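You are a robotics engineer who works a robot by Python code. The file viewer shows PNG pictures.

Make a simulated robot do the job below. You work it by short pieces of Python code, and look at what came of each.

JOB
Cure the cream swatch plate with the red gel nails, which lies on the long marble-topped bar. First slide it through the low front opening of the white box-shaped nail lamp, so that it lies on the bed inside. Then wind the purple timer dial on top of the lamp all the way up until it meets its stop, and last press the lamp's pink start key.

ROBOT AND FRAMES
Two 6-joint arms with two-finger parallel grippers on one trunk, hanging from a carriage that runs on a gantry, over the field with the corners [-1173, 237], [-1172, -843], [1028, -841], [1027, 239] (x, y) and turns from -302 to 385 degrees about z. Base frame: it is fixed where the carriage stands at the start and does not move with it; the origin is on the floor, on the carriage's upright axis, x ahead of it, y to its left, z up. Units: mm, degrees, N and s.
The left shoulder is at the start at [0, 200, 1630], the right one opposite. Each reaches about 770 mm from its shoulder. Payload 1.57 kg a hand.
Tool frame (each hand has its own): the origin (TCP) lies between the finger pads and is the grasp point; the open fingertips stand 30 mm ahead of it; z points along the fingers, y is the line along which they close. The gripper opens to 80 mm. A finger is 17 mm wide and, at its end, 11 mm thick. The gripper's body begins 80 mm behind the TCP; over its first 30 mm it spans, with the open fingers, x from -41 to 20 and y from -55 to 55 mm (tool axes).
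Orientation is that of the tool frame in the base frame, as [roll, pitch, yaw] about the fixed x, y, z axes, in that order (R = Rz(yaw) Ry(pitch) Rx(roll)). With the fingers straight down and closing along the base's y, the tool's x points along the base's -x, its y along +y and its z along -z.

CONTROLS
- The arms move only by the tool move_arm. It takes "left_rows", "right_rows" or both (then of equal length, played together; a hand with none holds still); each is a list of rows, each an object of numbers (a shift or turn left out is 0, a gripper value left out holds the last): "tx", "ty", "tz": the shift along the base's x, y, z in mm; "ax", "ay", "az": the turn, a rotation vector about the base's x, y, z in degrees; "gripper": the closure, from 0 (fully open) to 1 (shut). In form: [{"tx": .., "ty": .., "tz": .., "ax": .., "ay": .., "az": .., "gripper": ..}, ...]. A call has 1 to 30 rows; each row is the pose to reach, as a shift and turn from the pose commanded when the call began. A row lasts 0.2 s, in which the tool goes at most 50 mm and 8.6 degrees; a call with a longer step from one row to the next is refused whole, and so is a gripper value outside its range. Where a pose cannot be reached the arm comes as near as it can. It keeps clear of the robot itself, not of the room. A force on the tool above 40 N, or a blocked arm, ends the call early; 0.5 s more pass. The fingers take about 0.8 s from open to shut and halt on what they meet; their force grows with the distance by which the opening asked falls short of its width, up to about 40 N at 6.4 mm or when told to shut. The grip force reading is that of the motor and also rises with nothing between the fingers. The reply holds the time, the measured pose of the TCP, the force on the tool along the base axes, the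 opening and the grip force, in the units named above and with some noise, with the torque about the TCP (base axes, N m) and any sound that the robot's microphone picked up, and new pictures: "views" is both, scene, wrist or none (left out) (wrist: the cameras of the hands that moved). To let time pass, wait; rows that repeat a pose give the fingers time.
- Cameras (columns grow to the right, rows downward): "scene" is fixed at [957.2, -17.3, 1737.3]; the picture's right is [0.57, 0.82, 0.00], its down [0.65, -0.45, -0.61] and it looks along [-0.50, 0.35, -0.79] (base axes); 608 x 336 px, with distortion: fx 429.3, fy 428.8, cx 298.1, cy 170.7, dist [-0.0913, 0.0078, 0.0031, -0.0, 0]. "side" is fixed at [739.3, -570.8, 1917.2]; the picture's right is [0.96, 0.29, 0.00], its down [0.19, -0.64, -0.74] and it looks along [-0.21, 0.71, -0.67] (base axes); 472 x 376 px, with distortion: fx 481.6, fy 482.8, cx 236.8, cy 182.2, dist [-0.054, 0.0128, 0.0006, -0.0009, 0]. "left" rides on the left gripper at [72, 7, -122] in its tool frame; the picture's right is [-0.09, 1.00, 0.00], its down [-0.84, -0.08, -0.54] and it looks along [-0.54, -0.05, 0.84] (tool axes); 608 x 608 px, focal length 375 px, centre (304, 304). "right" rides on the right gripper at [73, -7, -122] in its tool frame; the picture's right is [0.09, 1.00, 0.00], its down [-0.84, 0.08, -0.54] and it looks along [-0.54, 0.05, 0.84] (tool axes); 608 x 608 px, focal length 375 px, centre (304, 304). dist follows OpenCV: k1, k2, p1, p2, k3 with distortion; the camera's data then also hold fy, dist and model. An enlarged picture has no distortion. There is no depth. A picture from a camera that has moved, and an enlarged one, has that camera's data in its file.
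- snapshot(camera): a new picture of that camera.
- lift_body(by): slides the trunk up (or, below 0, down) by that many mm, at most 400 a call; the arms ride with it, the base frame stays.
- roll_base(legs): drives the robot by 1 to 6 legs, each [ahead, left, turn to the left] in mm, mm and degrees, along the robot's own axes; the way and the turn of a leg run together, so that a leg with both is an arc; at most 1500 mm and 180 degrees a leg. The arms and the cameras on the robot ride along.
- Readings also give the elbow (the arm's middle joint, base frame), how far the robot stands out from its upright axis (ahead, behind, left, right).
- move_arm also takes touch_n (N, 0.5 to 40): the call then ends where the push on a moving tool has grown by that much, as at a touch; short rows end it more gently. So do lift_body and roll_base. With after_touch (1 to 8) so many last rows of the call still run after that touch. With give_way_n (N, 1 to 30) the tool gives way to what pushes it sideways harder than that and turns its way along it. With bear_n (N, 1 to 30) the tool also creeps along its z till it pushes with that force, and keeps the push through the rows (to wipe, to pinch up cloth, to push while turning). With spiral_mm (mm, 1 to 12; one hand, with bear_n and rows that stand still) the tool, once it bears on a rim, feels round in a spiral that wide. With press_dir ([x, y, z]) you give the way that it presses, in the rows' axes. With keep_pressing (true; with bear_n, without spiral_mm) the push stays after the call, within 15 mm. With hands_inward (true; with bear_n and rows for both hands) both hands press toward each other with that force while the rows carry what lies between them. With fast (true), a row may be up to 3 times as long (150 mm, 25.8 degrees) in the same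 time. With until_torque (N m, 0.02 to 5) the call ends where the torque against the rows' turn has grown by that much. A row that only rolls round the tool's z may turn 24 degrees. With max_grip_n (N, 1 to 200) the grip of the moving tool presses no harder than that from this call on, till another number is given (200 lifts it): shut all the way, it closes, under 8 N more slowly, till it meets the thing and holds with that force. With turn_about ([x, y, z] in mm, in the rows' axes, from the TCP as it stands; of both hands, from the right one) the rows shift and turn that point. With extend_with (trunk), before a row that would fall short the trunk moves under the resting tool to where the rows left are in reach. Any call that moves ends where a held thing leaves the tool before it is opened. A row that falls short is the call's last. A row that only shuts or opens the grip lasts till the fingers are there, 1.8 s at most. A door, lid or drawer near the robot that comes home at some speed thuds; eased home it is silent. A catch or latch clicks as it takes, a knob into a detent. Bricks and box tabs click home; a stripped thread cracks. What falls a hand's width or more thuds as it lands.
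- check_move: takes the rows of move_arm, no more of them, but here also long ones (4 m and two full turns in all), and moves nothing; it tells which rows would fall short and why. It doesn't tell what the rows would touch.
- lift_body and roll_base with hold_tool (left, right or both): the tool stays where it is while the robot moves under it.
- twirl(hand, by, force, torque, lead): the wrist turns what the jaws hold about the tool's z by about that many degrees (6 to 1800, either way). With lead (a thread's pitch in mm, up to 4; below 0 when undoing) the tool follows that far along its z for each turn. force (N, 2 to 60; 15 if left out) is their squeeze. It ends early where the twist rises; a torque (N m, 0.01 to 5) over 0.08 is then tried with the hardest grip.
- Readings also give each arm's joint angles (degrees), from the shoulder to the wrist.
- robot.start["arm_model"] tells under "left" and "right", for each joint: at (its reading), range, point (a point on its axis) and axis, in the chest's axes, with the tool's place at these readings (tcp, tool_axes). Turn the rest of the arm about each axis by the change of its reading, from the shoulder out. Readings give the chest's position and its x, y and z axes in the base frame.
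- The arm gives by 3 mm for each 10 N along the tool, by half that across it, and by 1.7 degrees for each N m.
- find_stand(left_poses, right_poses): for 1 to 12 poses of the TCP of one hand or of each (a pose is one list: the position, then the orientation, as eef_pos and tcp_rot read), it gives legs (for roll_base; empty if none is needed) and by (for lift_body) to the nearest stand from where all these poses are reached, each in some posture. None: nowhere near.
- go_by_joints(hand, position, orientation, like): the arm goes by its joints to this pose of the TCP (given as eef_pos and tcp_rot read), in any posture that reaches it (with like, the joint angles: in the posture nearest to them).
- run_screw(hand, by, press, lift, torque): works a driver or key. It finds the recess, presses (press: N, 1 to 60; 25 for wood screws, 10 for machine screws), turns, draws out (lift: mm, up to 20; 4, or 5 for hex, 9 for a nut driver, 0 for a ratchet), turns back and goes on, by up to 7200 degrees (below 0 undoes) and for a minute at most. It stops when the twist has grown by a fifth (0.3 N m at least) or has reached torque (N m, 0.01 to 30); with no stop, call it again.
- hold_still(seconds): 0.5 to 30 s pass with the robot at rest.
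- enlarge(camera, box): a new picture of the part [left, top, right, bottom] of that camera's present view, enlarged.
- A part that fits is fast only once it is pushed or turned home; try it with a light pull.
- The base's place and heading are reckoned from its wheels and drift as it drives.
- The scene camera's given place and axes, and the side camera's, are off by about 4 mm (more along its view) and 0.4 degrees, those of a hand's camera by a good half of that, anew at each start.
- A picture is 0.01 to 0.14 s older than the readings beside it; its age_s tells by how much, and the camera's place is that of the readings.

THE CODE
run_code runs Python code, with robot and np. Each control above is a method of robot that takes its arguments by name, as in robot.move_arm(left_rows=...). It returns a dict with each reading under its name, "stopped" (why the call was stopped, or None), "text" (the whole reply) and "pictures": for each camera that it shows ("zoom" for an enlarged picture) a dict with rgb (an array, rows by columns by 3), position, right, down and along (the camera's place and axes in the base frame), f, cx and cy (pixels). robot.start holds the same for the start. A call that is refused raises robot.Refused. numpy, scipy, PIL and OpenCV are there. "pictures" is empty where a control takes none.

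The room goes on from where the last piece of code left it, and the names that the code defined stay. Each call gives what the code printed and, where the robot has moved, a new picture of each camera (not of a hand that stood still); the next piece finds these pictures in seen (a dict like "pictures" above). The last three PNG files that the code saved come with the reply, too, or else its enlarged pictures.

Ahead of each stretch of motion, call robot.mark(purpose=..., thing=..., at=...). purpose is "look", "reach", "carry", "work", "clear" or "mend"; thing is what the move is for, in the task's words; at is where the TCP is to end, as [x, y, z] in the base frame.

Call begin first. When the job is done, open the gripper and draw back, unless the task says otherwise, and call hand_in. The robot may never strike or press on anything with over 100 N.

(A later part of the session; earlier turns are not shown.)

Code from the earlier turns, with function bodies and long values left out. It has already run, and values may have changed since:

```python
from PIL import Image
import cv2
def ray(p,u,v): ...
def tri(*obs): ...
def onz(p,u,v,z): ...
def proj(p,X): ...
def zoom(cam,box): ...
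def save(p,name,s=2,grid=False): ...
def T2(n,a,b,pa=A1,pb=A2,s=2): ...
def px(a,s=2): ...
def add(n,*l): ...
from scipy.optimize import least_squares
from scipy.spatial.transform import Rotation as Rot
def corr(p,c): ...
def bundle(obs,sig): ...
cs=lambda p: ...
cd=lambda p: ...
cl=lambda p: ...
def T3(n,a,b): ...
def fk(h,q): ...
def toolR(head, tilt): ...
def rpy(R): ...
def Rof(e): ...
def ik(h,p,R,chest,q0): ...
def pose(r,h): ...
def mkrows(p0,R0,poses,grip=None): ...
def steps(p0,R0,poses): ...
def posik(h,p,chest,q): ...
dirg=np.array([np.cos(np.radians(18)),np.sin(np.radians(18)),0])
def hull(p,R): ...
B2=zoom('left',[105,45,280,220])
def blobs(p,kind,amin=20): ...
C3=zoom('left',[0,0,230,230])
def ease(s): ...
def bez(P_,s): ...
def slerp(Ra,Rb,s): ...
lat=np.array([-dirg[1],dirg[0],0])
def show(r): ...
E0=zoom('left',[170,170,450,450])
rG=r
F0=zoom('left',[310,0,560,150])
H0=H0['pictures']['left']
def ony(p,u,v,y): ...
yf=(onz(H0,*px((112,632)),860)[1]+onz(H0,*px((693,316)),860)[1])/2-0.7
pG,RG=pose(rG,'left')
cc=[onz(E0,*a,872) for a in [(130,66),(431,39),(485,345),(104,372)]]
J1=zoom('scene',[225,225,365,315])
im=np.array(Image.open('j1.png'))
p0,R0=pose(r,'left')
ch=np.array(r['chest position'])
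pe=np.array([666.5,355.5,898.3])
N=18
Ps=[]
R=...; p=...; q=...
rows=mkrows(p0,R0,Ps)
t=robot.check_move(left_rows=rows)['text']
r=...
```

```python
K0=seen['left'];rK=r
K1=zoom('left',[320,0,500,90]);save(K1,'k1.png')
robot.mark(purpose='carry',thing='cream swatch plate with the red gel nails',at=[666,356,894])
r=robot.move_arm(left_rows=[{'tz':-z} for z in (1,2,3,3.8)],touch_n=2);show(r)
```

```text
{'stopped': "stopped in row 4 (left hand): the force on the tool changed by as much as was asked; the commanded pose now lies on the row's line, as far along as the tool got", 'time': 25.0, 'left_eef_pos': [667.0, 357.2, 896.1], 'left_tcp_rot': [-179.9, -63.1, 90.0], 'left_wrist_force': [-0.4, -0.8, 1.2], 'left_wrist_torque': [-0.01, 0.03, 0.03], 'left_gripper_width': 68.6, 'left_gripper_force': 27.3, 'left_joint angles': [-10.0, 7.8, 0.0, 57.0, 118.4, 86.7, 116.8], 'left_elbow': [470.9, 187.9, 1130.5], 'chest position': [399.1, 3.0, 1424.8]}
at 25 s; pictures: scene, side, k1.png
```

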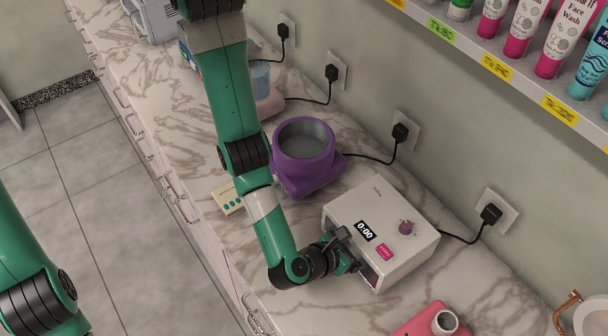

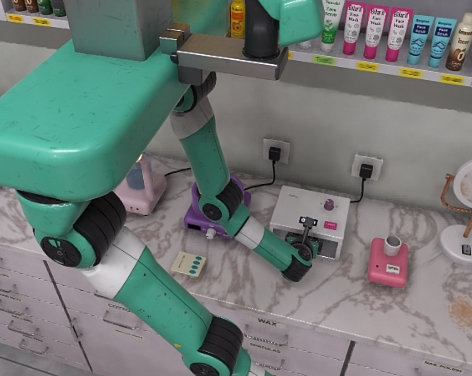

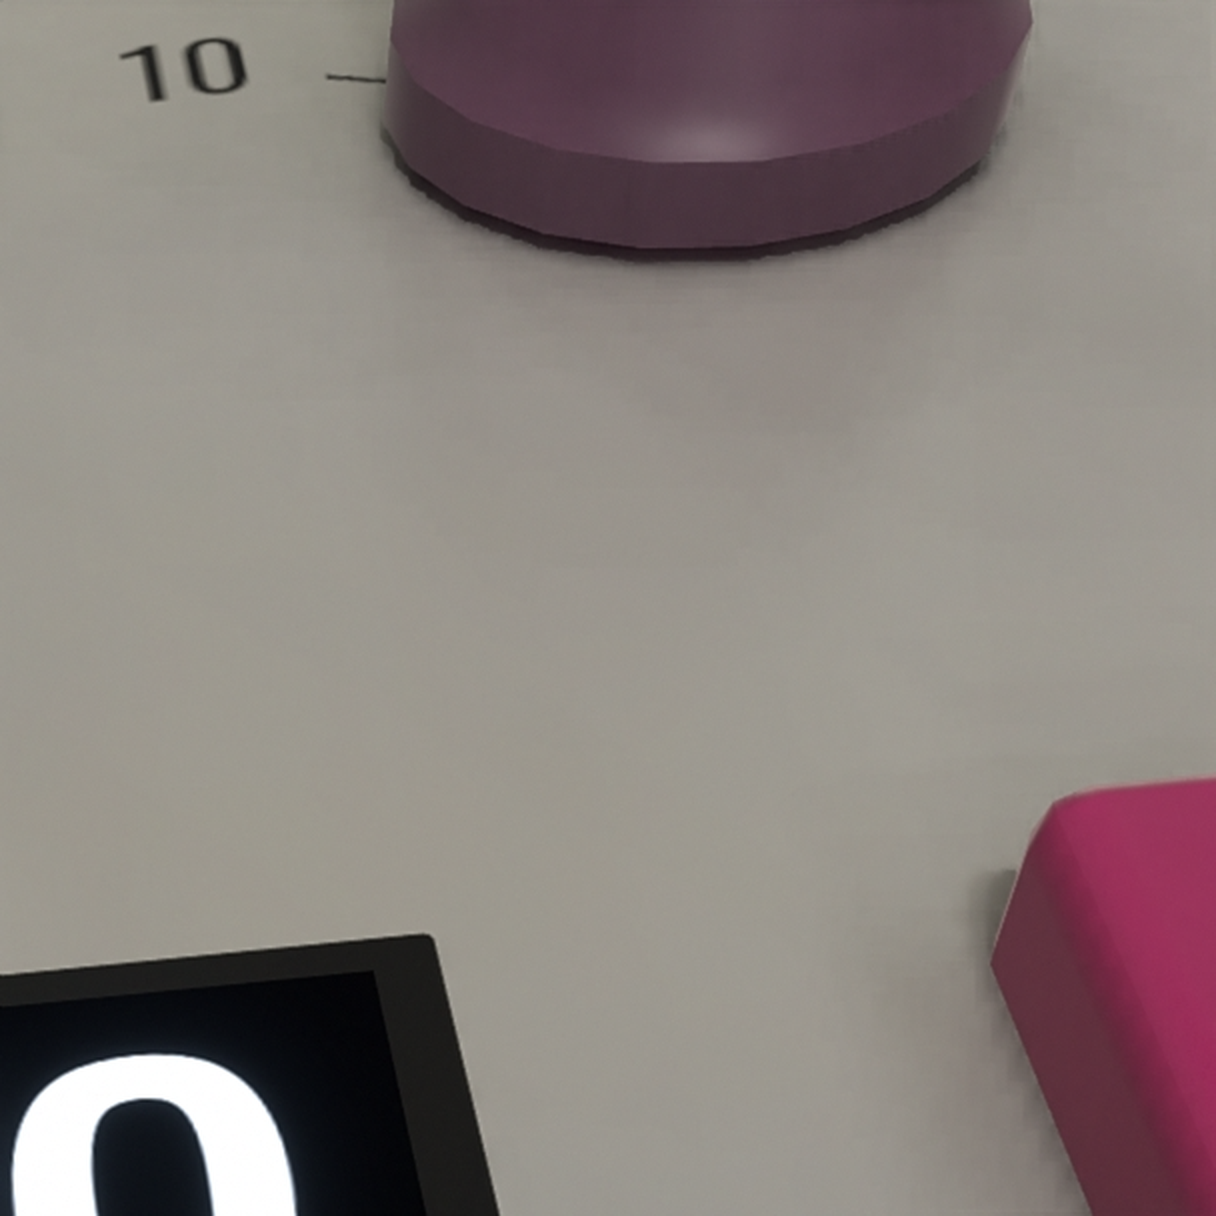

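```python
robot.mark(purpose='clear',thing='cream swatch plate with the red gel nails',at=[666,263,911])
N=10
rows=[dict(ty=-94*(.8*ease(i/N)+.2*i/N),tz=15*(.8*ease(i/N)+.2*i/N)) for i in range(1,N+1)]
print(robot.check_move(left_rows=rows)['text'])
r=robot.move_arm(left_rows=[{'gripper':0}]);show(r)
if r['left_gripper_width']>77:
    r=robot.move_arm(left_rows=rows);show(r)
    L1=zoom('left',[130,0,480,260]);save(L1,'l1.png')
    for c in blobs(L1,'r',60): print(c.round(1),onz(L1,*c,885))
```

```text
every row is in reach
{'stopped': None, 'time': 25.8, 'left_eef_pos': [667.0, 357.2, 896.0], 'left_tcp_rot': [-179.9, -63.1, 90.0], 'left_wrist_force': [-1.4, -0.2, -0.5], 'left_wrist_torque': [-0.03, 0.02, 0.02], 'left_gripper_width': 80.1, 'left_gripper_force': 0.0, 'left_joint angles': [-10.0, 7.8, 0.0, 56.9, 118.4, 86.7, 116.8], 'left_elbow': [470.9, 187.9, 1130.5], 'chest position': [399.1, 3.0, 1424.8]}
{'stopped': None, 'time': 28.3, 'left_eef_pos': [665.2, 262.3, 911.3], 'left_tcp_rot': [180.0, -63.1, 90.0], 'left_wrist_force': [0.5, -0.3, 0.5], 'left_wrist_torque': [-0.01, 0.01, -0.01], 'left_gripper_width': 80.1, 'left_gripper_force': 0.0, 'left_joint angles': [-27.9, 12.8, 0.0, 53.9, 126.3, 101.6, 123.9], 'left_elbow': [486.6, 158.0, 1138.5], 'chest position': [399.1, 3.0, 1424.9]}
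[541.5  48.7] [776.9 502.8 885. ]
at 28 s; pictures: scene, left, side, l1.png
```

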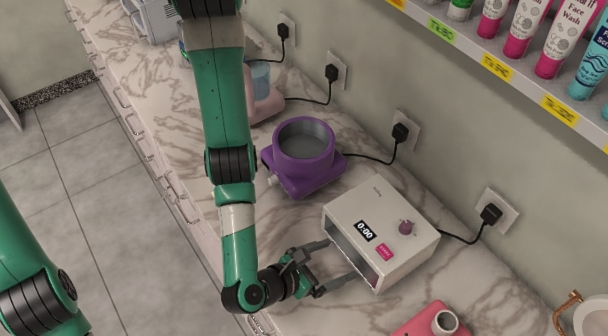

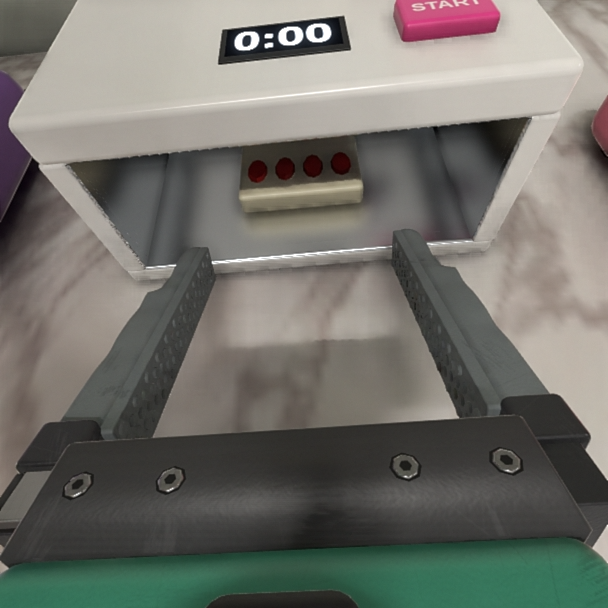

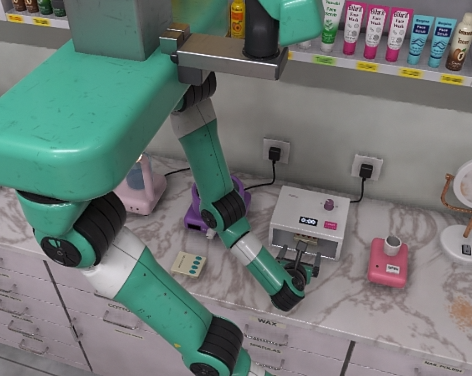

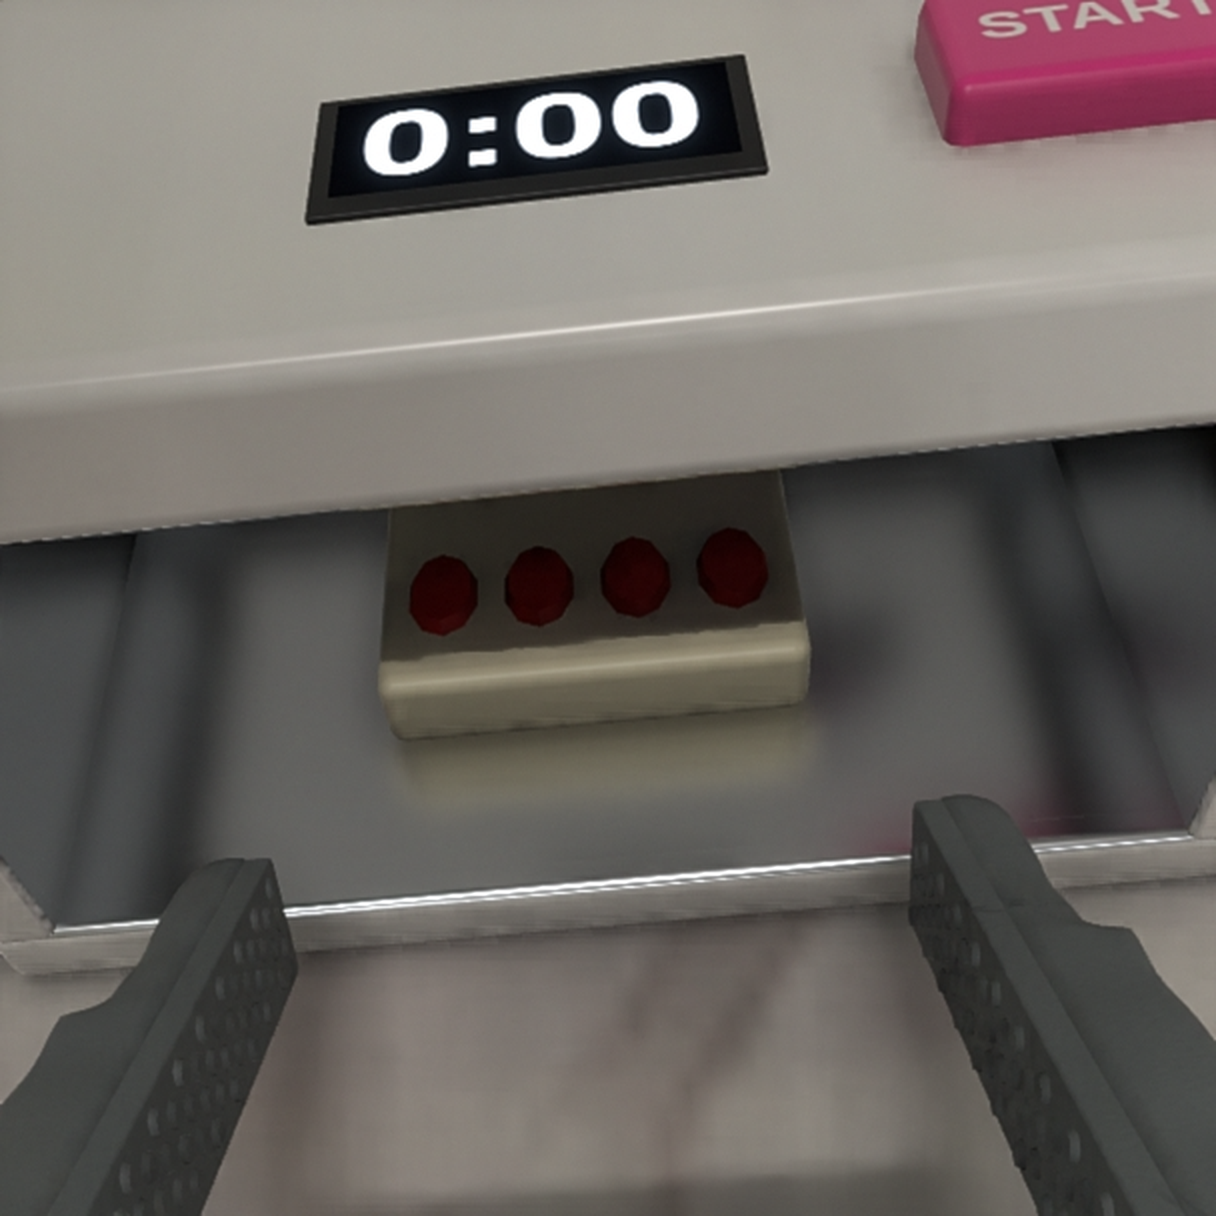

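```python
print('plate rear edge',onz(L1,*px((398,741)),871.5),onz(L1,*px((805,703)),871.5))
print('dial skirt',[onz(K1,*px(a),958.5) for a in[(383,128),(470,212),(680,248),(900,210),(1000,130)]])
rL=r
robot.mark(purpose='reach',thing='purple timer dial',at=[711,416,994])
r=robot.lift_body(by=208);show(r)
M0=robot.snapshot(camera='left')['pictures']['left']
u=proj(M0,[715,400,968]);print(u)
M1=zoom('left',[int(u[0]-65),int(u[1]-55),int(u[0]+65),int(u[1]+85)]);save(M1,'m1.png')
```

```text
plate rear edge [630.6 346.5 871.5] [699.2 346.8 871.5]
dial skirt [array([696.9, 421.2, 958.5]), array([699.7, 412.5, 958.5]), array([708.3, 407.3, 958.5]), array([718.4, 408.5, 958.5]), array([724.4, 414.6, 958.5])]
{'stopped': None, 'time': 31.1, 'left_eef_pos': [666.3, 262.2, 1116.9], 'left_tcp_rot': [180.0, -63.1, 90.1], 'left_wrist_force': [-0.4, 0.7, 0.2], 'left_wrist_torque': [0.0, -0.01, 0.01], 'left_gripper_width': 80.1, 'left_gripper_force': 0.2, 'left_joint angles': [-27.9, 12.9, 0.0, 53.4, 126.4, 101.4, 124.2], 'left_elbow': [488.1, 155.9, 1345.2], 'chest position': [399.2, 3.6, 1633.1]}
[364.70646355 247.06563708]
at 31 s; pictures: scene, right, left, side, m1.png
```

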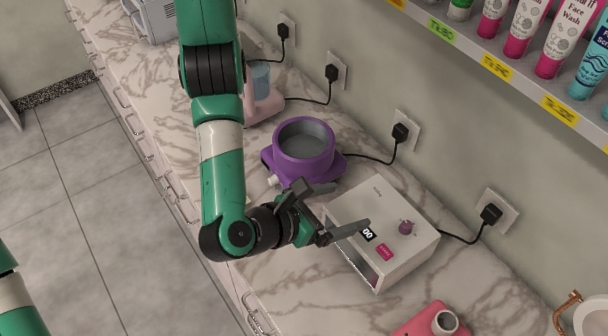

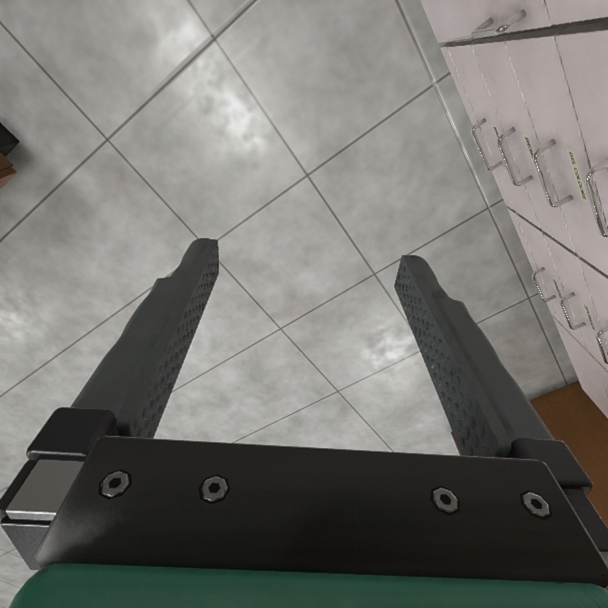

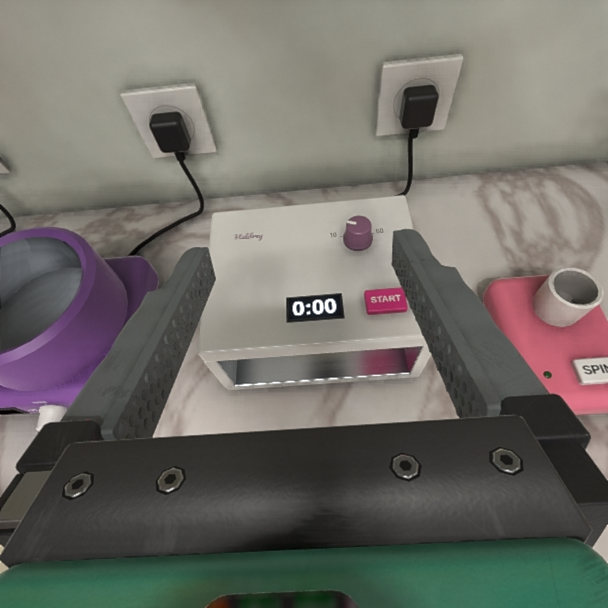

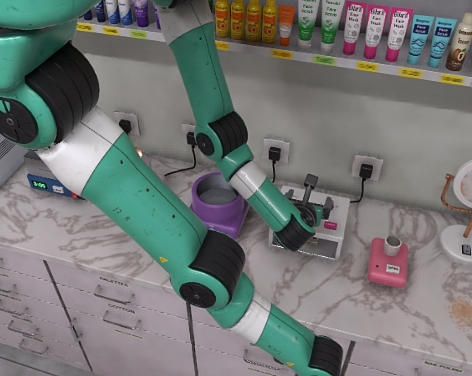

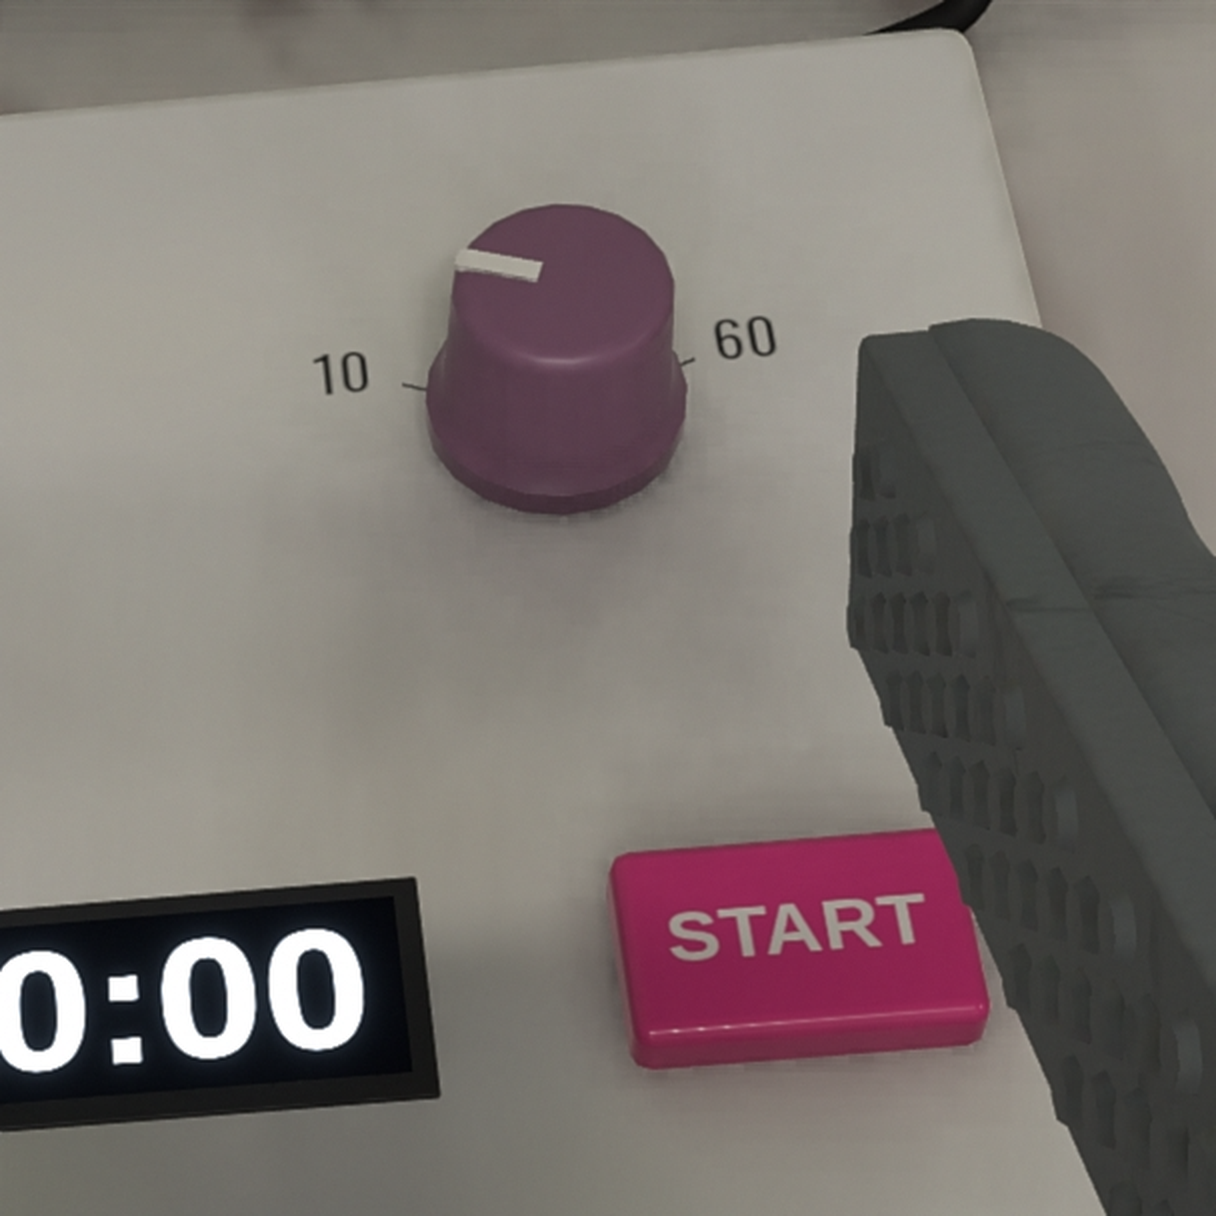

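```python
for z in (979,980,981): print('dial top',onz(M1,*px((564,280)),z),'ptr',onz(M1,*px((458,257)),z),onz(M1,*px((541,271)),z),'edges',onz(M1,*px((452,295)),z-1),onz(M1,*px((675,285)),z-1))
t10=onz(M1,*px((402,385)),958.3);t60=onz(M1,*px((695,360)),958.3);print(t10,t60,onz(M1,*px((341,374)),958.3),onz(M1,*px((745,338)),958.3))
print('skirt',[onz(M1,*px(a),962) for a in[(426,400),(688,388),(560,494)]])
print('key',[onz(M1,*px(a),966) for a in[(615,855),(637,1035),(986,1008),(797,930)]])
print('disp',onz(M1,*px((416,877)),959),onz(K1,*px((433,934)),959),onz(L1,*px((744,54)),959))
print(tri((M1,*px((416,877))),(K1,*px((433,934))),(L1,*px((744,54)))))
```

```text
dial top [711.4 417.8 979. ] ptr [700.8 422.2 979. ] [709.2 419.3 979. ] edges [699.8 418.  978. ] [722.8 416.7 978. ]
dial top [711.2 416.9 980. ] ptr [700.7 421.3 980. ] [709.  418.4 980. ] edges [699.7 417.1 979. ] [722.6 415.8 979. ]
dial top [711.1 416.  981. ] ptr [700.6 420.4 981. ] [708.9 417.5 981. ] edges [699.6 416.2 980. ] [722.4 414.9 980. ]
[695.1 423.1 958.3] [727.3 423.1 958.3] [688.6 425.4 958.3] [733.1 425.6 958.3]
skirt [array([697.2, 417.6, 962. ]), array([725.3, 416.2, 962. ]), array([710. , 403.3, 962. ])]
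key [array([709.6, 355.6, 966. ]), array([709.2, 335.5, 966. ]), array([741.8, 335.5, 966. ]), array([725.7, 345.5, 966. ])]
disp [690.6 359.2 959. ] [690.4 361.1 959. ] [689.6 362.3 959. ]
(array([689.8, 358.2, 960.8]), [0.7, 0.3, 0.7])
at 31 s; pictures: none, as the robot has not moved
```

```python
ch=np.array(r['chest position']);qa=np.array(r['left_joint angles']);pa,Ra=pose(r,'left');pa=np.array([666,262.3,1118.])
pf,Rf,_=fk('left',qa);print(pf+ch-pa,np.degrees(Rot.from_matrix(Rf@Ra.T).as_rotvec()))
dial=np.array([711.0,417.5])
def downR(h):
    x=np.array([np.cos(np.radians(h)),np.sin(np.radians(h)),0]);z=np.array([0,0,-1.]);return np.c_[x,np.cross(z,x),z]
Rd=downR(10)
for z in (1018,1019,1020,1021,1022): print(z,ik('left',np.r_[dial,z],Rd,ch,[34,35,0,20,0,-54,155]))
pd=np.r_[dial,1020.2];qd,_=ik('left',pd,Rd,ch,[34,35,0,20,0,-54,155])
M=200;dense=[];q=qa.copy()
for i in range(M+1):
    s_=i/M
    q[5]=qa[5]+(qd[5]-qa[5])*s_
    w=ease(min(1,s_/.78))*.6+.4*(1-(1-min(1,s_/.78))**1.5)
    q[4]=qa[4]*(1-w);q[6]=qa[6]+(qd[6]-qa[6])*w
    q[3]=max(q[3],17)
    q,e=posik('left',bez([pa,[685,370,1110],[708,414,1050],pd],1-(1-s_)**1.3),ch,q)
    p,R,pts=fk('left',q);dense.append((p+ch,R,q.copy(),e,pts[3]+ch,pts[5]+ch))
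L=np.r_[0,np.cumsum([max(np.degrees(Rot.from_matrix(dense[i+1][1]@dense[i][1].T).magnitude()),.7*np.abs(dense[i+1][2]-dense[i][2]).max()) for i in range(M)])];print(L[-1])
N=28;sel=[int(np.searchsorted(L,L[-1]*(.7*i/N+.3*ease(i/N))-1e-6)) for i in range(1,N+1)]
for i in sel:
    p,R,q,e,el,wr=dense[i];print(q.round(0),round(e,1),p.round(0),R[:,2].round(2),'el',el.round(0),'wr',wr.round(0),'low',hull(p,R)[:,2].min().round(0))
DP=[dense[i][:2] for i in sel[:-1]]+[(pd,Rd)]
Drows=mkrows(pa,Ra,DP,grip=[.4*ease(min(1,(i+1)/20)) for i in range(N)])
print(steps(pa,Ra,DP),robot.check_move(left_rows=Drows)['text'])
print(robot.check_move(left_rows=mkrows(pa,Ra,DP+[(pd,downR(-70)),(pd,downR(-150))]))['text'])
```

```text
[0.58738692 0.29778963 0.11583416] [-0.05364351  0.03536522 -0.2772827 ]
1018 (array([ 34.5,  37.8,   0. ,  14.4,  -0. , -52. , 155.5]), 0.91)
1019 (array([ 34.5,  37.9,   0. ,  14.4,  -0. , -52.2, 155.5]), 0.38)
1020 (array([ 34.5,  36.6,   0. ,  17.6,  -0. , -54.2, 155.5]), 0.0)
1021 (array([ 34.5,  36.2,   0. ,  18.8,  -0. , -55. , 155.5]), 0.4)
1022 (array([ 34.5,  36.5,   0. ,  18.4,  -0. , -55. , 155.5]), 0.97)
141.10806897313168
[-28.   9.   0.  59. 125. 100. 124.] 0.0 [ 667.  266. 1118.] [ 0.05  0.88 -0.47] el [ 472.  165. 1340.] wr [ 655.   68. 1224.] low 1092.0
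[-27.   6.   0.  64. 123.  97. 125.] 0.0 [ 668.  275. 1117.] [ 0.12  0.87 -0.47] el [ 456.  174. 1335.] wr [ 642.   78. 1223.] low 1088.0
[-27.   3.   0.  66. 120.  93. 126.] 0.0 [ 670.  284. 1116.] [ 0.19  0.87 -0.45] el [ 442.  181. 1332.] wr [ 628.   88. 1217.] low 1085.0
[-26.   1.   0.  67. 117.  89. 127.] 0.0 [ 672.  293. 1114.] [ 0.25  0.87 -0.42] el [ 432.  187. 1331.] wr [ 615.   97. 1209.] low 1083.0
[-25.  -2.   0.  66. 112.  84. 128.] 0.0 [ 674.  304. 1112.] [ 0.33  0.87 -0.38] el [ 422.  192. 1329.] wr [ 601.  109. 1197.] low 1082.0
[-23.  -3.   0.  64. 107.  80. 129.] 0.0 [ 676.  314. 1109.] [ 0.39  0.86 -0.34] el [ 414.  197. 1329.] wr [ 588.  121. 1186.] low 1081.0
[-21.  -5.   0.  62. 101.  74. 131.] 0.0 [ 679.  325. 1106.] [ 0.46  0.84 -0.3 ] el [ 408.  200. 1329.] wr [ 575.  136. 1173.] low 1079.0
[-17.  -6.   0.  59.  94.  69. 132.] 0.0 [ 681.  335. 1102.] [ 0.52  0.81 -0.27] el [ 402.  202. 1328.] wr [ 564.  152. 1162.] low 1078.0
[-12.  -7.   0.  57.  86.  62. 134.] 0.0 [ 684.  345. 1098.] [ 0.58  0.78 -0.24] el [ 398.  203. 1328.] wr [ 555.  170. 1153.] low 1076.0
[ -6.  -7.   0.  55.  77.  56. 136.] 0.0 [ 687.  355. 1093.] [ 0.62  0.75 -0.24] el [ 395.  204. 1328.] wr [ 547.  187. 1146.] low 1071.0
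[ -1.  -7.   0.  54.  70.  51. 138.] 0.0 [ 689.  362. 1089.] [ 0.65  0.72 -0.24] el [ 394.  203. 1328.] wr [ 542.  201. 1143.] low 1067.0
[  6.  -8.   0.  53.  61.  44. 140.] 0.0 [ 692.  370. 1084.] [ 0.68  0.68 -0.25] el [ 393.  203. 1329.] wr [ 538.  217. 1141.] low 1064.0
[ 11.  -8.   0.  53.  54.  39. 142.] 0.0 [ 694.  377. 1079.] [ 0.71  0.65 -0.27] el [ 392.  202. 1329.] wr [ 535.  230. 1141.] low 1061.0
[ 17.  -8.   0.  54.  45.  33. 144.] 0.0 [ 696.  383. 1074.] [ 0.72  0.62 -0.3 ] el [ 392.  201. 1329.] wr [ 533.  244. 1142.] low 1053.0
[ 22.  -8.   0.  55.  37.  26. 146.] 0.0 [ 698.  389. 1069.] [ 0.73  0.59 -0.34] el [ 393.  201. 1329.] wr [ 533.  257. 1145.] low 1045.0
[ 27.  -7.   0.  57.  28.  19. 148.] 0.0 [ 700.  395. 1063.] [ 0.74  0.55 -0.39] el [ 394.  200. 1328.] wr [ 534.  271. 1150.] low 1036.0
[ 30.  -7.   0.  59.  21.  12. 150.] 0.0 [ 702.  400. 1057.] [ 0.73  0.51 -0.44] el [ 395.  201. 1328.] wr [ 537.  284. 1157.] low 1026.0
[ 33.  -7.   0.  61.  14.   5. 152.] 0.0 [ 704.  404. 1052.] [ 0.72  0.48 -0.5 ] el [ 398.  202. 1328.] wr [ 543.  295. 1165.] low 1017.0
[ 34.  -6.   0.  63.   8.  -2. 154.] 0.0 [ 706.  407. 1046.] [ 0.69  0.46 -0.56] el [ 401.  204. 1328.] wr [ 551.  304. 1173.] low 1009.0
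[ 34.  -5.   0.  65.   3.  -9. 155.] 0.0 [ 707.  410. 1041.] [ 0.65  0.43 -0.63] el [ 406.  208. 1329.] wr [ 562.  314. 1183.] low 1000.0
[ 34.  -3.   0.  66.   1. -16. 155.] 0.0 [ 708.  413. 1037.] [ 0.6   0.4  -0.69] el [ 413.  212. 1329.] wr [ 573.  321. 1192.] low 994.0
[ 34.  -1.   0.  67.   0. -24. 156.] 0.0 [ 709.  414. 1032.] [ 0.54  0.37 -0.75] el [ 422.  218. 1330.] wr [ 587.  331. 1201.] low 990.0
[ 34.   1.   0.  66.   0. -31. 156.] 0.0 [ 710.  416. 1028.] [ 0.49  0.33 -0.81] el [ 431.  225. 1331.] wr [ 600.  341. 1210.] low 986.0
[ 34.   4.   0.  65.   0. -38. 156.] 0.0 [ 710.  417. 1026.] [ 0.43  0.3  -0.85] el [ 442.  233. 1333.] wr [ 613.  350. 1217.] low 984.0
[ 34.   6.   0.  64.   0. -43. 156.] 0.0 [ 711.  417. 1023.] [ 0.37  0.26 -0.89] el [ 454.  241. 1336.] wr [ 626.  359. 1224.] low 983.0
[ 34.   9.   0.  62.   0. -48. 156.] 0.0 [ 711.  417. 1022.] [ 0.32  0.22 -0.92] el [ 465.  249. 1339.] wr [ 639.  368. 1229.] low 982.0
[ 34.  12.   0.  59.   0. -52. 156.] 0.0 [ 711.  417. 1021.] [ 0.27  0.18 -0.95] el [ 477.  257. 1343.] wr [ 651.  376. 1234.] low 983.0
[ 34.  15.   0.  56.   0. -55. 156.] 0.0 [ 711.  418. 1020.] [ 0.22  0.15 -0.96] el [ 489.  265. 1348.] wr [ 662.  384. 1237.] low 983.0
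(np.float64(11.771826693445394), np.float64(18.94850476574438)) left hand would fall short: row 28 (row 28: joint 5 at its end (1 is at the shoulder); short by 2.0 mm and 15.0 degrees; another posture of the arm reaches the last pose; with extend_with the robot looks for a place from which the rows are in reach)
left hand would fall short: row 28, 29, 30 (row 28: joint 5 at its end (1 is at the shoulder); short by 2.0 mm and 15.0 degrees; another posture of the arm reaches the last pose; with extend_with the robot looks for a place from which the rows are in reach)
at 31 s; pictures: scene, side
```

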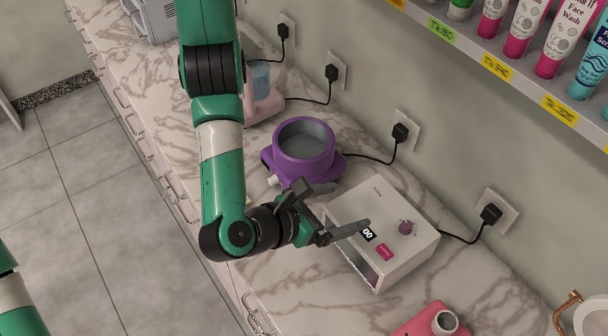

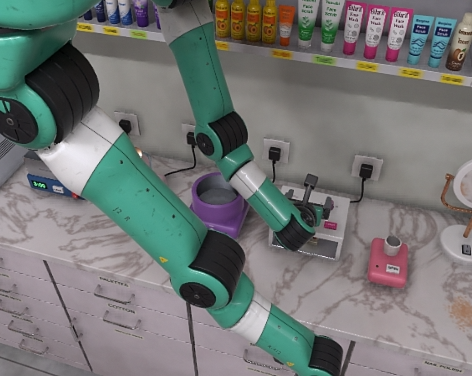

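```python
from scipy.interpolate import PchipInterpolator
from scipy.ndimage import gaussian_filter1d
way=[dense[i][2] for i in (0,20,40,60,80,100,120,140)]
rad=np.array([np.cos(np.radians(qd[0])),np.sin(np.radians(qd[0])),0]);tang=np.array([-rad[1],rad[0],0])
q=way[-1]
for lean,dr,z in((39,-2,1039),(27,3,1031),(16,6,1025),(8,5,1022),(3,2.3,1020.6)):
    q,e=ik('left',np.r_[dial,z]+dr*rad,Rot.from_rotvec(-tang*np.radians(lean)).as_matrix()@Rd,ch,[34,10,0,55,0,-40,155]);print(lean,q,e);way.append(q)
pd=np.r_[dial,1020.0];qd,_=ik('left',pd,Rd,ch,[34,35,0,20,0,-54,155])
way.append(qd);way=np.array(way)
tt=np.r_[0,np.cumsum(np.linalg.norm(np.diff(way,axis=0),axis=1))];sp=PchipInterpolator(tt/tt[-1],way)
N=28;DP=[]
for i in range(1,N+1):
    q=sp(.6*i/N+.4*ease(i/N));p,R,pts=fk('left',q);DP.append((p+ch,R))
    if i>14: print(q.round(0),(p+ch).round(0),hull(p+ch,R)[:,2].min().round(0))
pa2,Ra2=pf+ch,Rf
print(pa2,pa)
Drows=mkrows(pa,Ra,DP,grip=[.4*ease(min(1,(i+1)/20)) for i in range(N)])
print(steps(pa,Ra,DP),robot.check_move(left_rows=Drows)['text'])
print(robot.check_move(left_rows=mkrows(pa,Ra,DP+[(pd,downR(-70)),(pd,downR(-150))]))['text'])
for dz in(-6,-4,-2,2,4,6):
    print(dz,robot.check_move(left_rows=mkrows(pa,Ra,DP+[(pd+[0,0,dz],Rd)]))['text'][:150])
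```

```text
39 [ 34.5  -1.1   0.   70.1   0.  -29.9 155.5] 0.0
27 [ 34.5   6.2   0.   65.9   0.  -45.1 155.5] 0.0
16 [ 34.5  15.    0.   56.    0.  -55.  155.5] 0.12
8 [ 34.5  25.8   0.   37.3  -0.  -55.  155.5] 7.64
3 [ 34.5  33.1   0.   24.2  -0.  -55.  155.5] 3.89
[ 29.  -7.   0.  58.  24.  15. 150.] [ 701.  398. 1059.] 1030.0
[ 32.  -7.   0.  61.  15.   7. 152.] [ 704.  403. 1053.] 1019.0
[ 34.  -6.   0.  63.   7.  -2. 154.] [ 706.  407. 1046.] 1007.0
[ 34.  -4.   0.  66.   3. -12. 155.] [ 708.  411. 1041.] 1000.0
[ 34.  -3.   0.  69.   0. -24. 155.] [ 710.  416. 1042.] 999.0
[ 34.   0.   0.  70.   0. -34. 156.] [ 710.  417. 1036.] 994.0
[ 34.   6.   0.  66.   0. -44. 156.] [ 713.  419. 1031.] 991.0
[ 34.  11.   0.  61.   0. -52. 156.] [ 713.  419. 1027.] 988.0
[ 34.  17.   0.  54.   0. -55. 156.] [ 719.  423. 1025.] 988.0
[ 34.  21.   0.  45.   0. -55. 156.] [ 721.  424. 1020.] 984.0
[ 34.  26.   0.  37.   0. -55. 156.] [ 719.  423. 1016.] 982.0
[ 34.  30.   0.  30.   0. -55. 156.] [ 717.  422. 1016.] 984.0
[ 34.  33.   0.  23.   0. -55. 156.] [ 714.  419. 1018.] 987.0
[ 34.  37.   0.  18.   0. -54. 156.] [ 711.  418. 1020.] 990.0
[ 666.58738692  262.59778963 1118.11583416] [ 666.   262.3 1118. ]
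(np.float64(13.82042132168166), np.float64(7.999126993736631)) every row is in reach
left hand would fall short: row 29, 30 (row 29: joint 3 at its end (1 is at the shoulder); short by 2.0 mm and 70.0 degrees; another posture of the arm reaches the last pose; with extend_with the robot looks for a place from which the rows are in reach)
-6 left hand would fall short: row 29 (row 29: joint 5 at its end (1 is at the shoulder); short by 6.0 mm and 0.0 degrees; no clear posture reaches the l
-4 left hand would fall short: row 29 (row 29: joint 5 at its end (1 is at the shoulder); short by 4.0 mm and 0.0 degrees; no clear posture reaches the l
-2 every row is in reach
2 every row is in reach
4 every row is in reach
6 every row is in reach
at 31 s; pictures: scene, side
```

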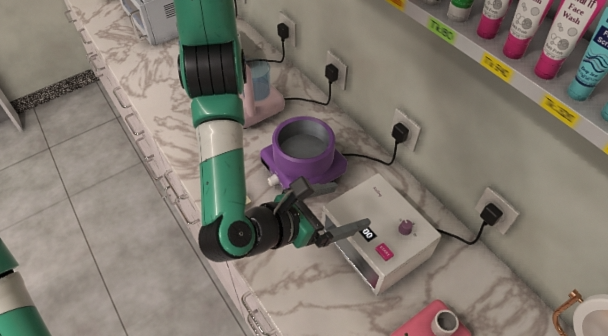

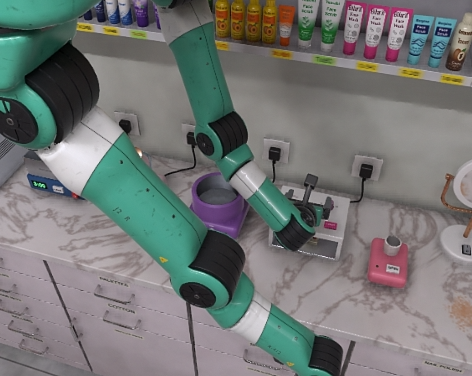

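```python
way=[dense[i][2] for i in (0,20,40,60,80,100,120,140)]
q=way[-1]
for lean,dr,z in((40,0,1035),(28,8,1029),(17,15,1025),(9,16,1022.5),(4,11,1021.3)):
    q,e=ik('left',np.r_[dial,z]+dr*rad,Rot.from_rotvec(-tang*np.radians(lean)).as_matrix()@Rd,ch,[34,10,0,55,0,-40,155]);print(lean,q,e);way.append(q)
pd=np.r_[dial,1020.4];qd,e=ik('left',pd,Rd,ch,[34,35,0,20,0,-54,155]);print(qd,e)
way.append(qd);way=np.array(way)
tt=np.r_[0,np.cumsum(np.linalg.norm(np.diff(way,axis=0),axis=1))];sp=PchipInterpolator(tt/tt[-1],way)
N=29;DP=[]
for i in range(1,N+1):
    q=sp(.6*i/N+.4*ease(i/N));p,R,pts=fk('left',q);DP.append((p+ch,R))
print(min(hull(*a)[:,2].min() for a in DP))
Drows=mkrows(pa,Ra,DP,grip=[.4*ease(min(1,(i+1)/20)) for i in range(N)])
print(steps(pa,Ra,DP),robot.check_move(left_rows=Drows)['text'])
sub=DP[0:14:3]+DP[14:22]+DP[22::2]
print(len(sub),robot.check_move(left_rows=mkrows(pa,Ra,sub+[(pd,downR(10-13*k)) for k in range(1,14)]))['text'])
print(robot.check_move(right_rows=[{'az':-40},{'az':-80},{'az':-120}])['text'])
```

```text
40 [ 34.5  -0.6   0.   67.6   0.  -27.  155.5] 0.0
28 [ 34.5   6.9   0.   63.9   0.  -42.8 155.5] 0.0
17 [ 34.5  16.5   0.   53.4   0.  -52.9 155.5] 0.0
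9 [ 34.5  26.2   0.   37.9  -0.  -55.  155.5] 2.15
4 [ 34.5  32.4   0.   26.5  -0.  -55.  155.5] 0.84
[ 34.5  36.    0.   19.   -0.  -55.  155.5] 0.04
986.731498218388
(np.float64(12.832908830109227), np.float64(7.12258435235881)) every row is in reach
17 every row is in reach
every row is in reach
at 31 s; pictures: scene, side
```

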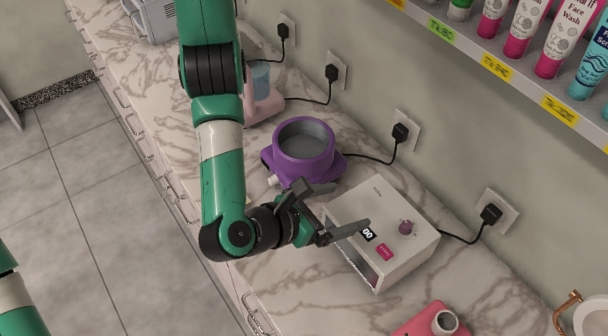

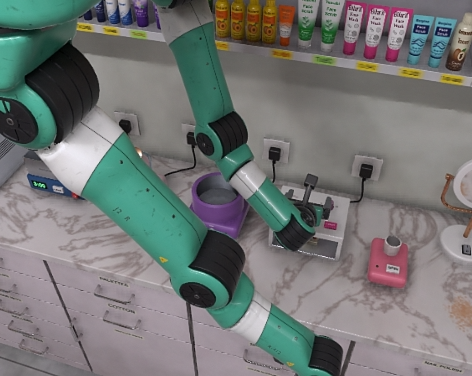

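```python
pa=np.array([666.2,262.5,1119.])
Drows=mkrows(pa,Ra,DP,grip=[.4*ease(min(1,(i+1)/20)) for i in range(N)])
t=robot.check_move(left_rows=Drows)['text'];print(t)
if t.startswith('every'):
    robot.mark(purpose='reach',thing='purple timer dial',at=[711,417,995])
    r=robot.move_arm(left_rows=Drows);print(r['text'])
    O1=zoom('left',[220,190,390,360]);save(O1,'o1.png')
```

```text
every row is in reach
time: 37.3
left_eef_pos: [712.0, 417.1, 1019.0]
left_tcp_rot: [-180.0, 0.0, 10.0]
left_wrist_force: [-0.1, -0.3, -0.1]
left_wrist_torque: [-0.03, 0.0, 0.0]
left_gripper_width: 47.7
left_gripper_force: 0.1
left_joint angles: [34.2, 38.0, 0.0, 14.7, -0.1, -52.7, 155.6]
left_elbow: [575.1, 322.3, 1415.0]
right_eef_pos: [758.8, -195.1, 1003.3]
right_tcp_rot: [179.9, -0.1, 139.8]
right_wrist_force: [-0.5, -0.4, 0.8]
right_wrist_torque: [0.01, 0.0, 0.0]
right_gripper_width: 79.9
right_gripper_force: 0.1
right_joint angles: [0.1, 31.4, 0.0, 23.5, 0.2, -54.9, 40.2]
right_elbow: [587.7, -199.1, 1391.2]
left joints allow a turn about the tool's z of: [320.0, -10.0]
trunk travel left (down, up): [-632.0, 4.0]
robot x, y, heading: [397.1, 5.0, 0.1]
stands out: [410.0, 94.0, 463.0, 263.0]
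chest position: [399.2, 3.7, 1632.7]
chest axes: [[1.0, 0.0033, 0.0001], [-0.0033, 1.0, 0.0001], [-0.0001, -0.0001, 1.0]]
at 37 s; pictures: scene, left, side, o1.png
```

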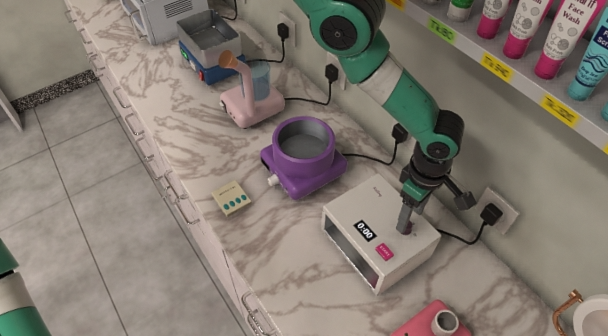

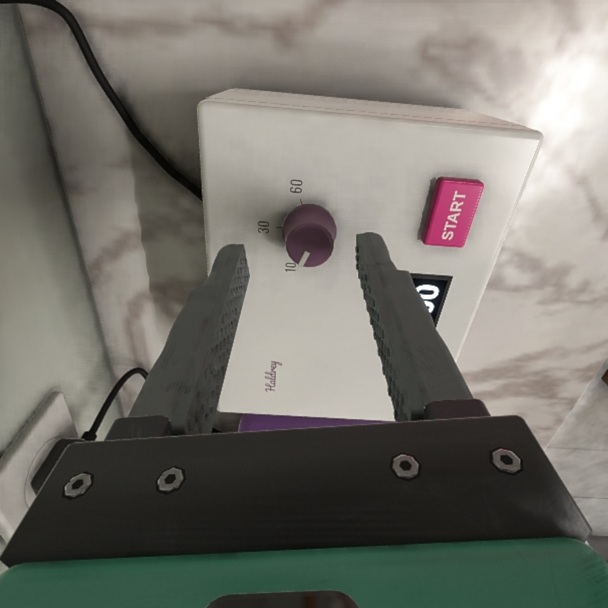

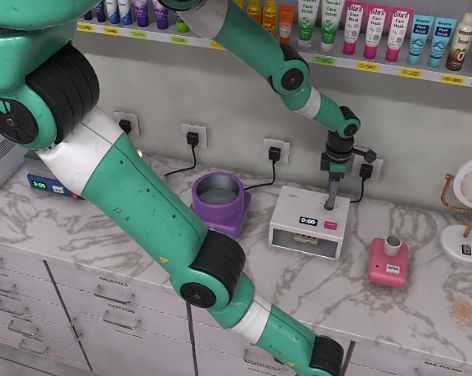

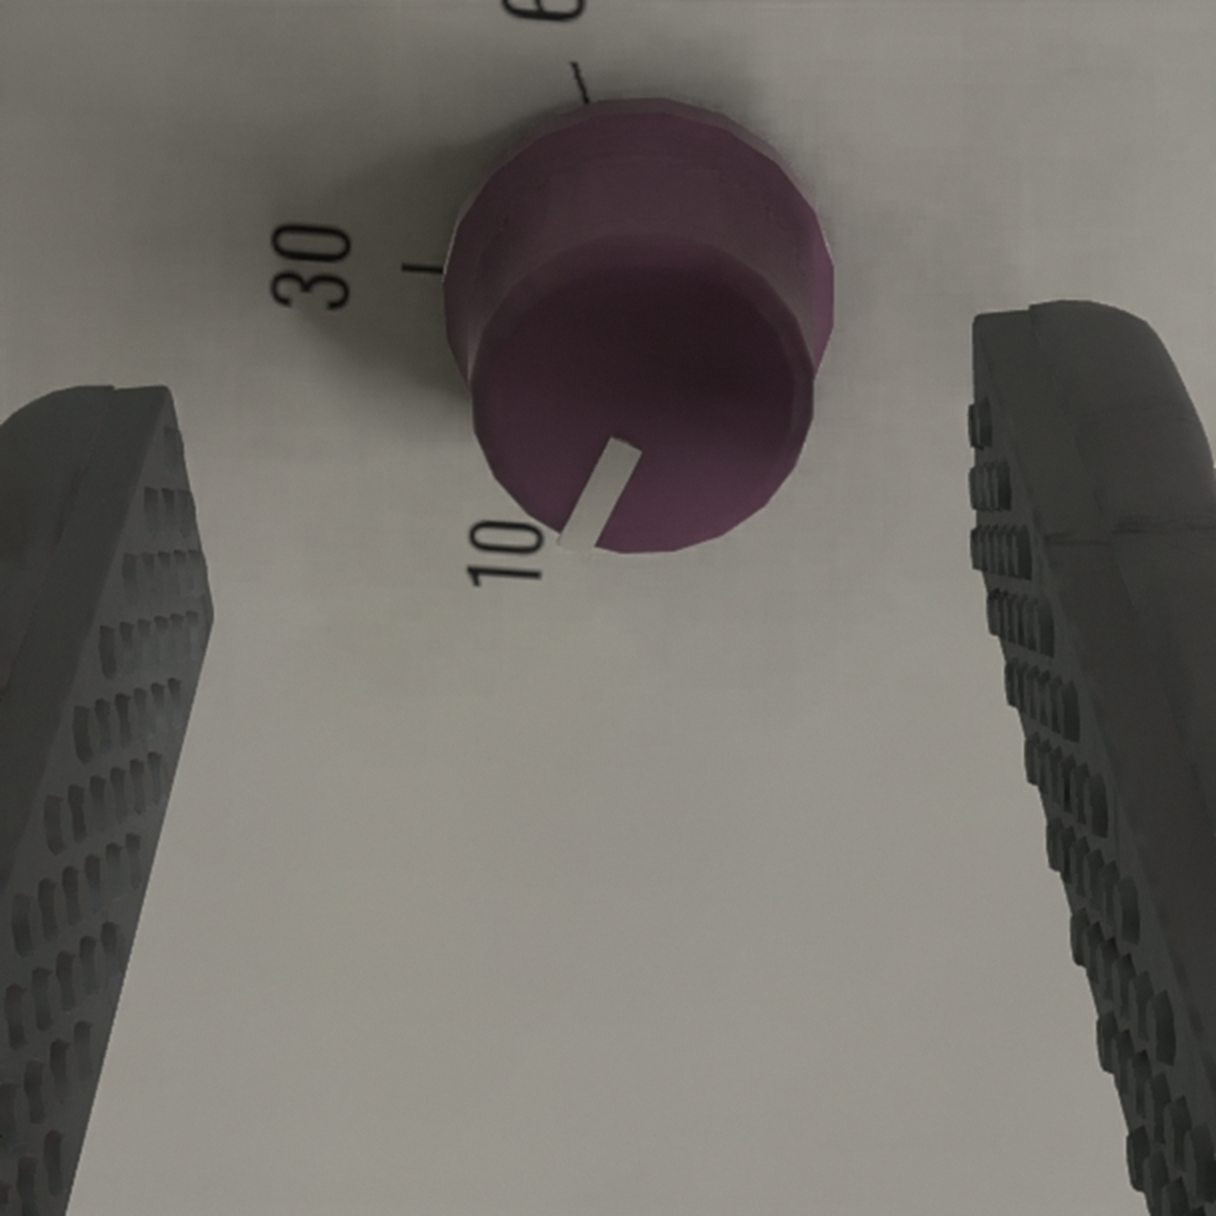

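```python
print(tri((O1,*px((626,443))),(M1,*px((541,271)))),tri((O1,*px((574,62))),(M1,*px((695,360)))))
def circ(pts):
    pts=np.array(pts)[:,:2];s=least_squares(lambda x:np.linalg.norm(pts-x[:2],axis=1)-x[2],[*pts.mean(0),12]);return s.x.round(1)
for z in(979,980,981): print(z,circ([onz(O1,*px(a),z) for a in[(473,405),(497,482),(640,553),(760,512),(813,400),(790,305),(640,240),(515,285)]]))
tk=[onz(O1,*px(a),958.3) for a in[(574,62),(402,268),(311,267),(506,552)]];print(tk)
print(r['left_eef_pos'])
O2=zoom('left',[400,160,510,270]);save(O2,'o2.png')
print('key',onz(seen['left'],455,213,966.5))
```

```text
(array([708.8, 416.4, 982.1]), [0.2, 0.2]) (array([726.9, 421.4, 960.3]), [0.1, 0.1])
979 [710.7 415.4  11.3]
980 [711.2 415.4  11.3]
981 [711.6 415.4  11.2]
[array([726.4, 421.3, 958.3]), array([710.4, 432.6, 958.3]), array([709.9, 439.1, 958.3]), array([688.1, 423.6, 958.3])]
[712.0, 417.1, 1019.0]
key [728.1 346.4 966.5]
at 37 s; pictures: o2.png
```

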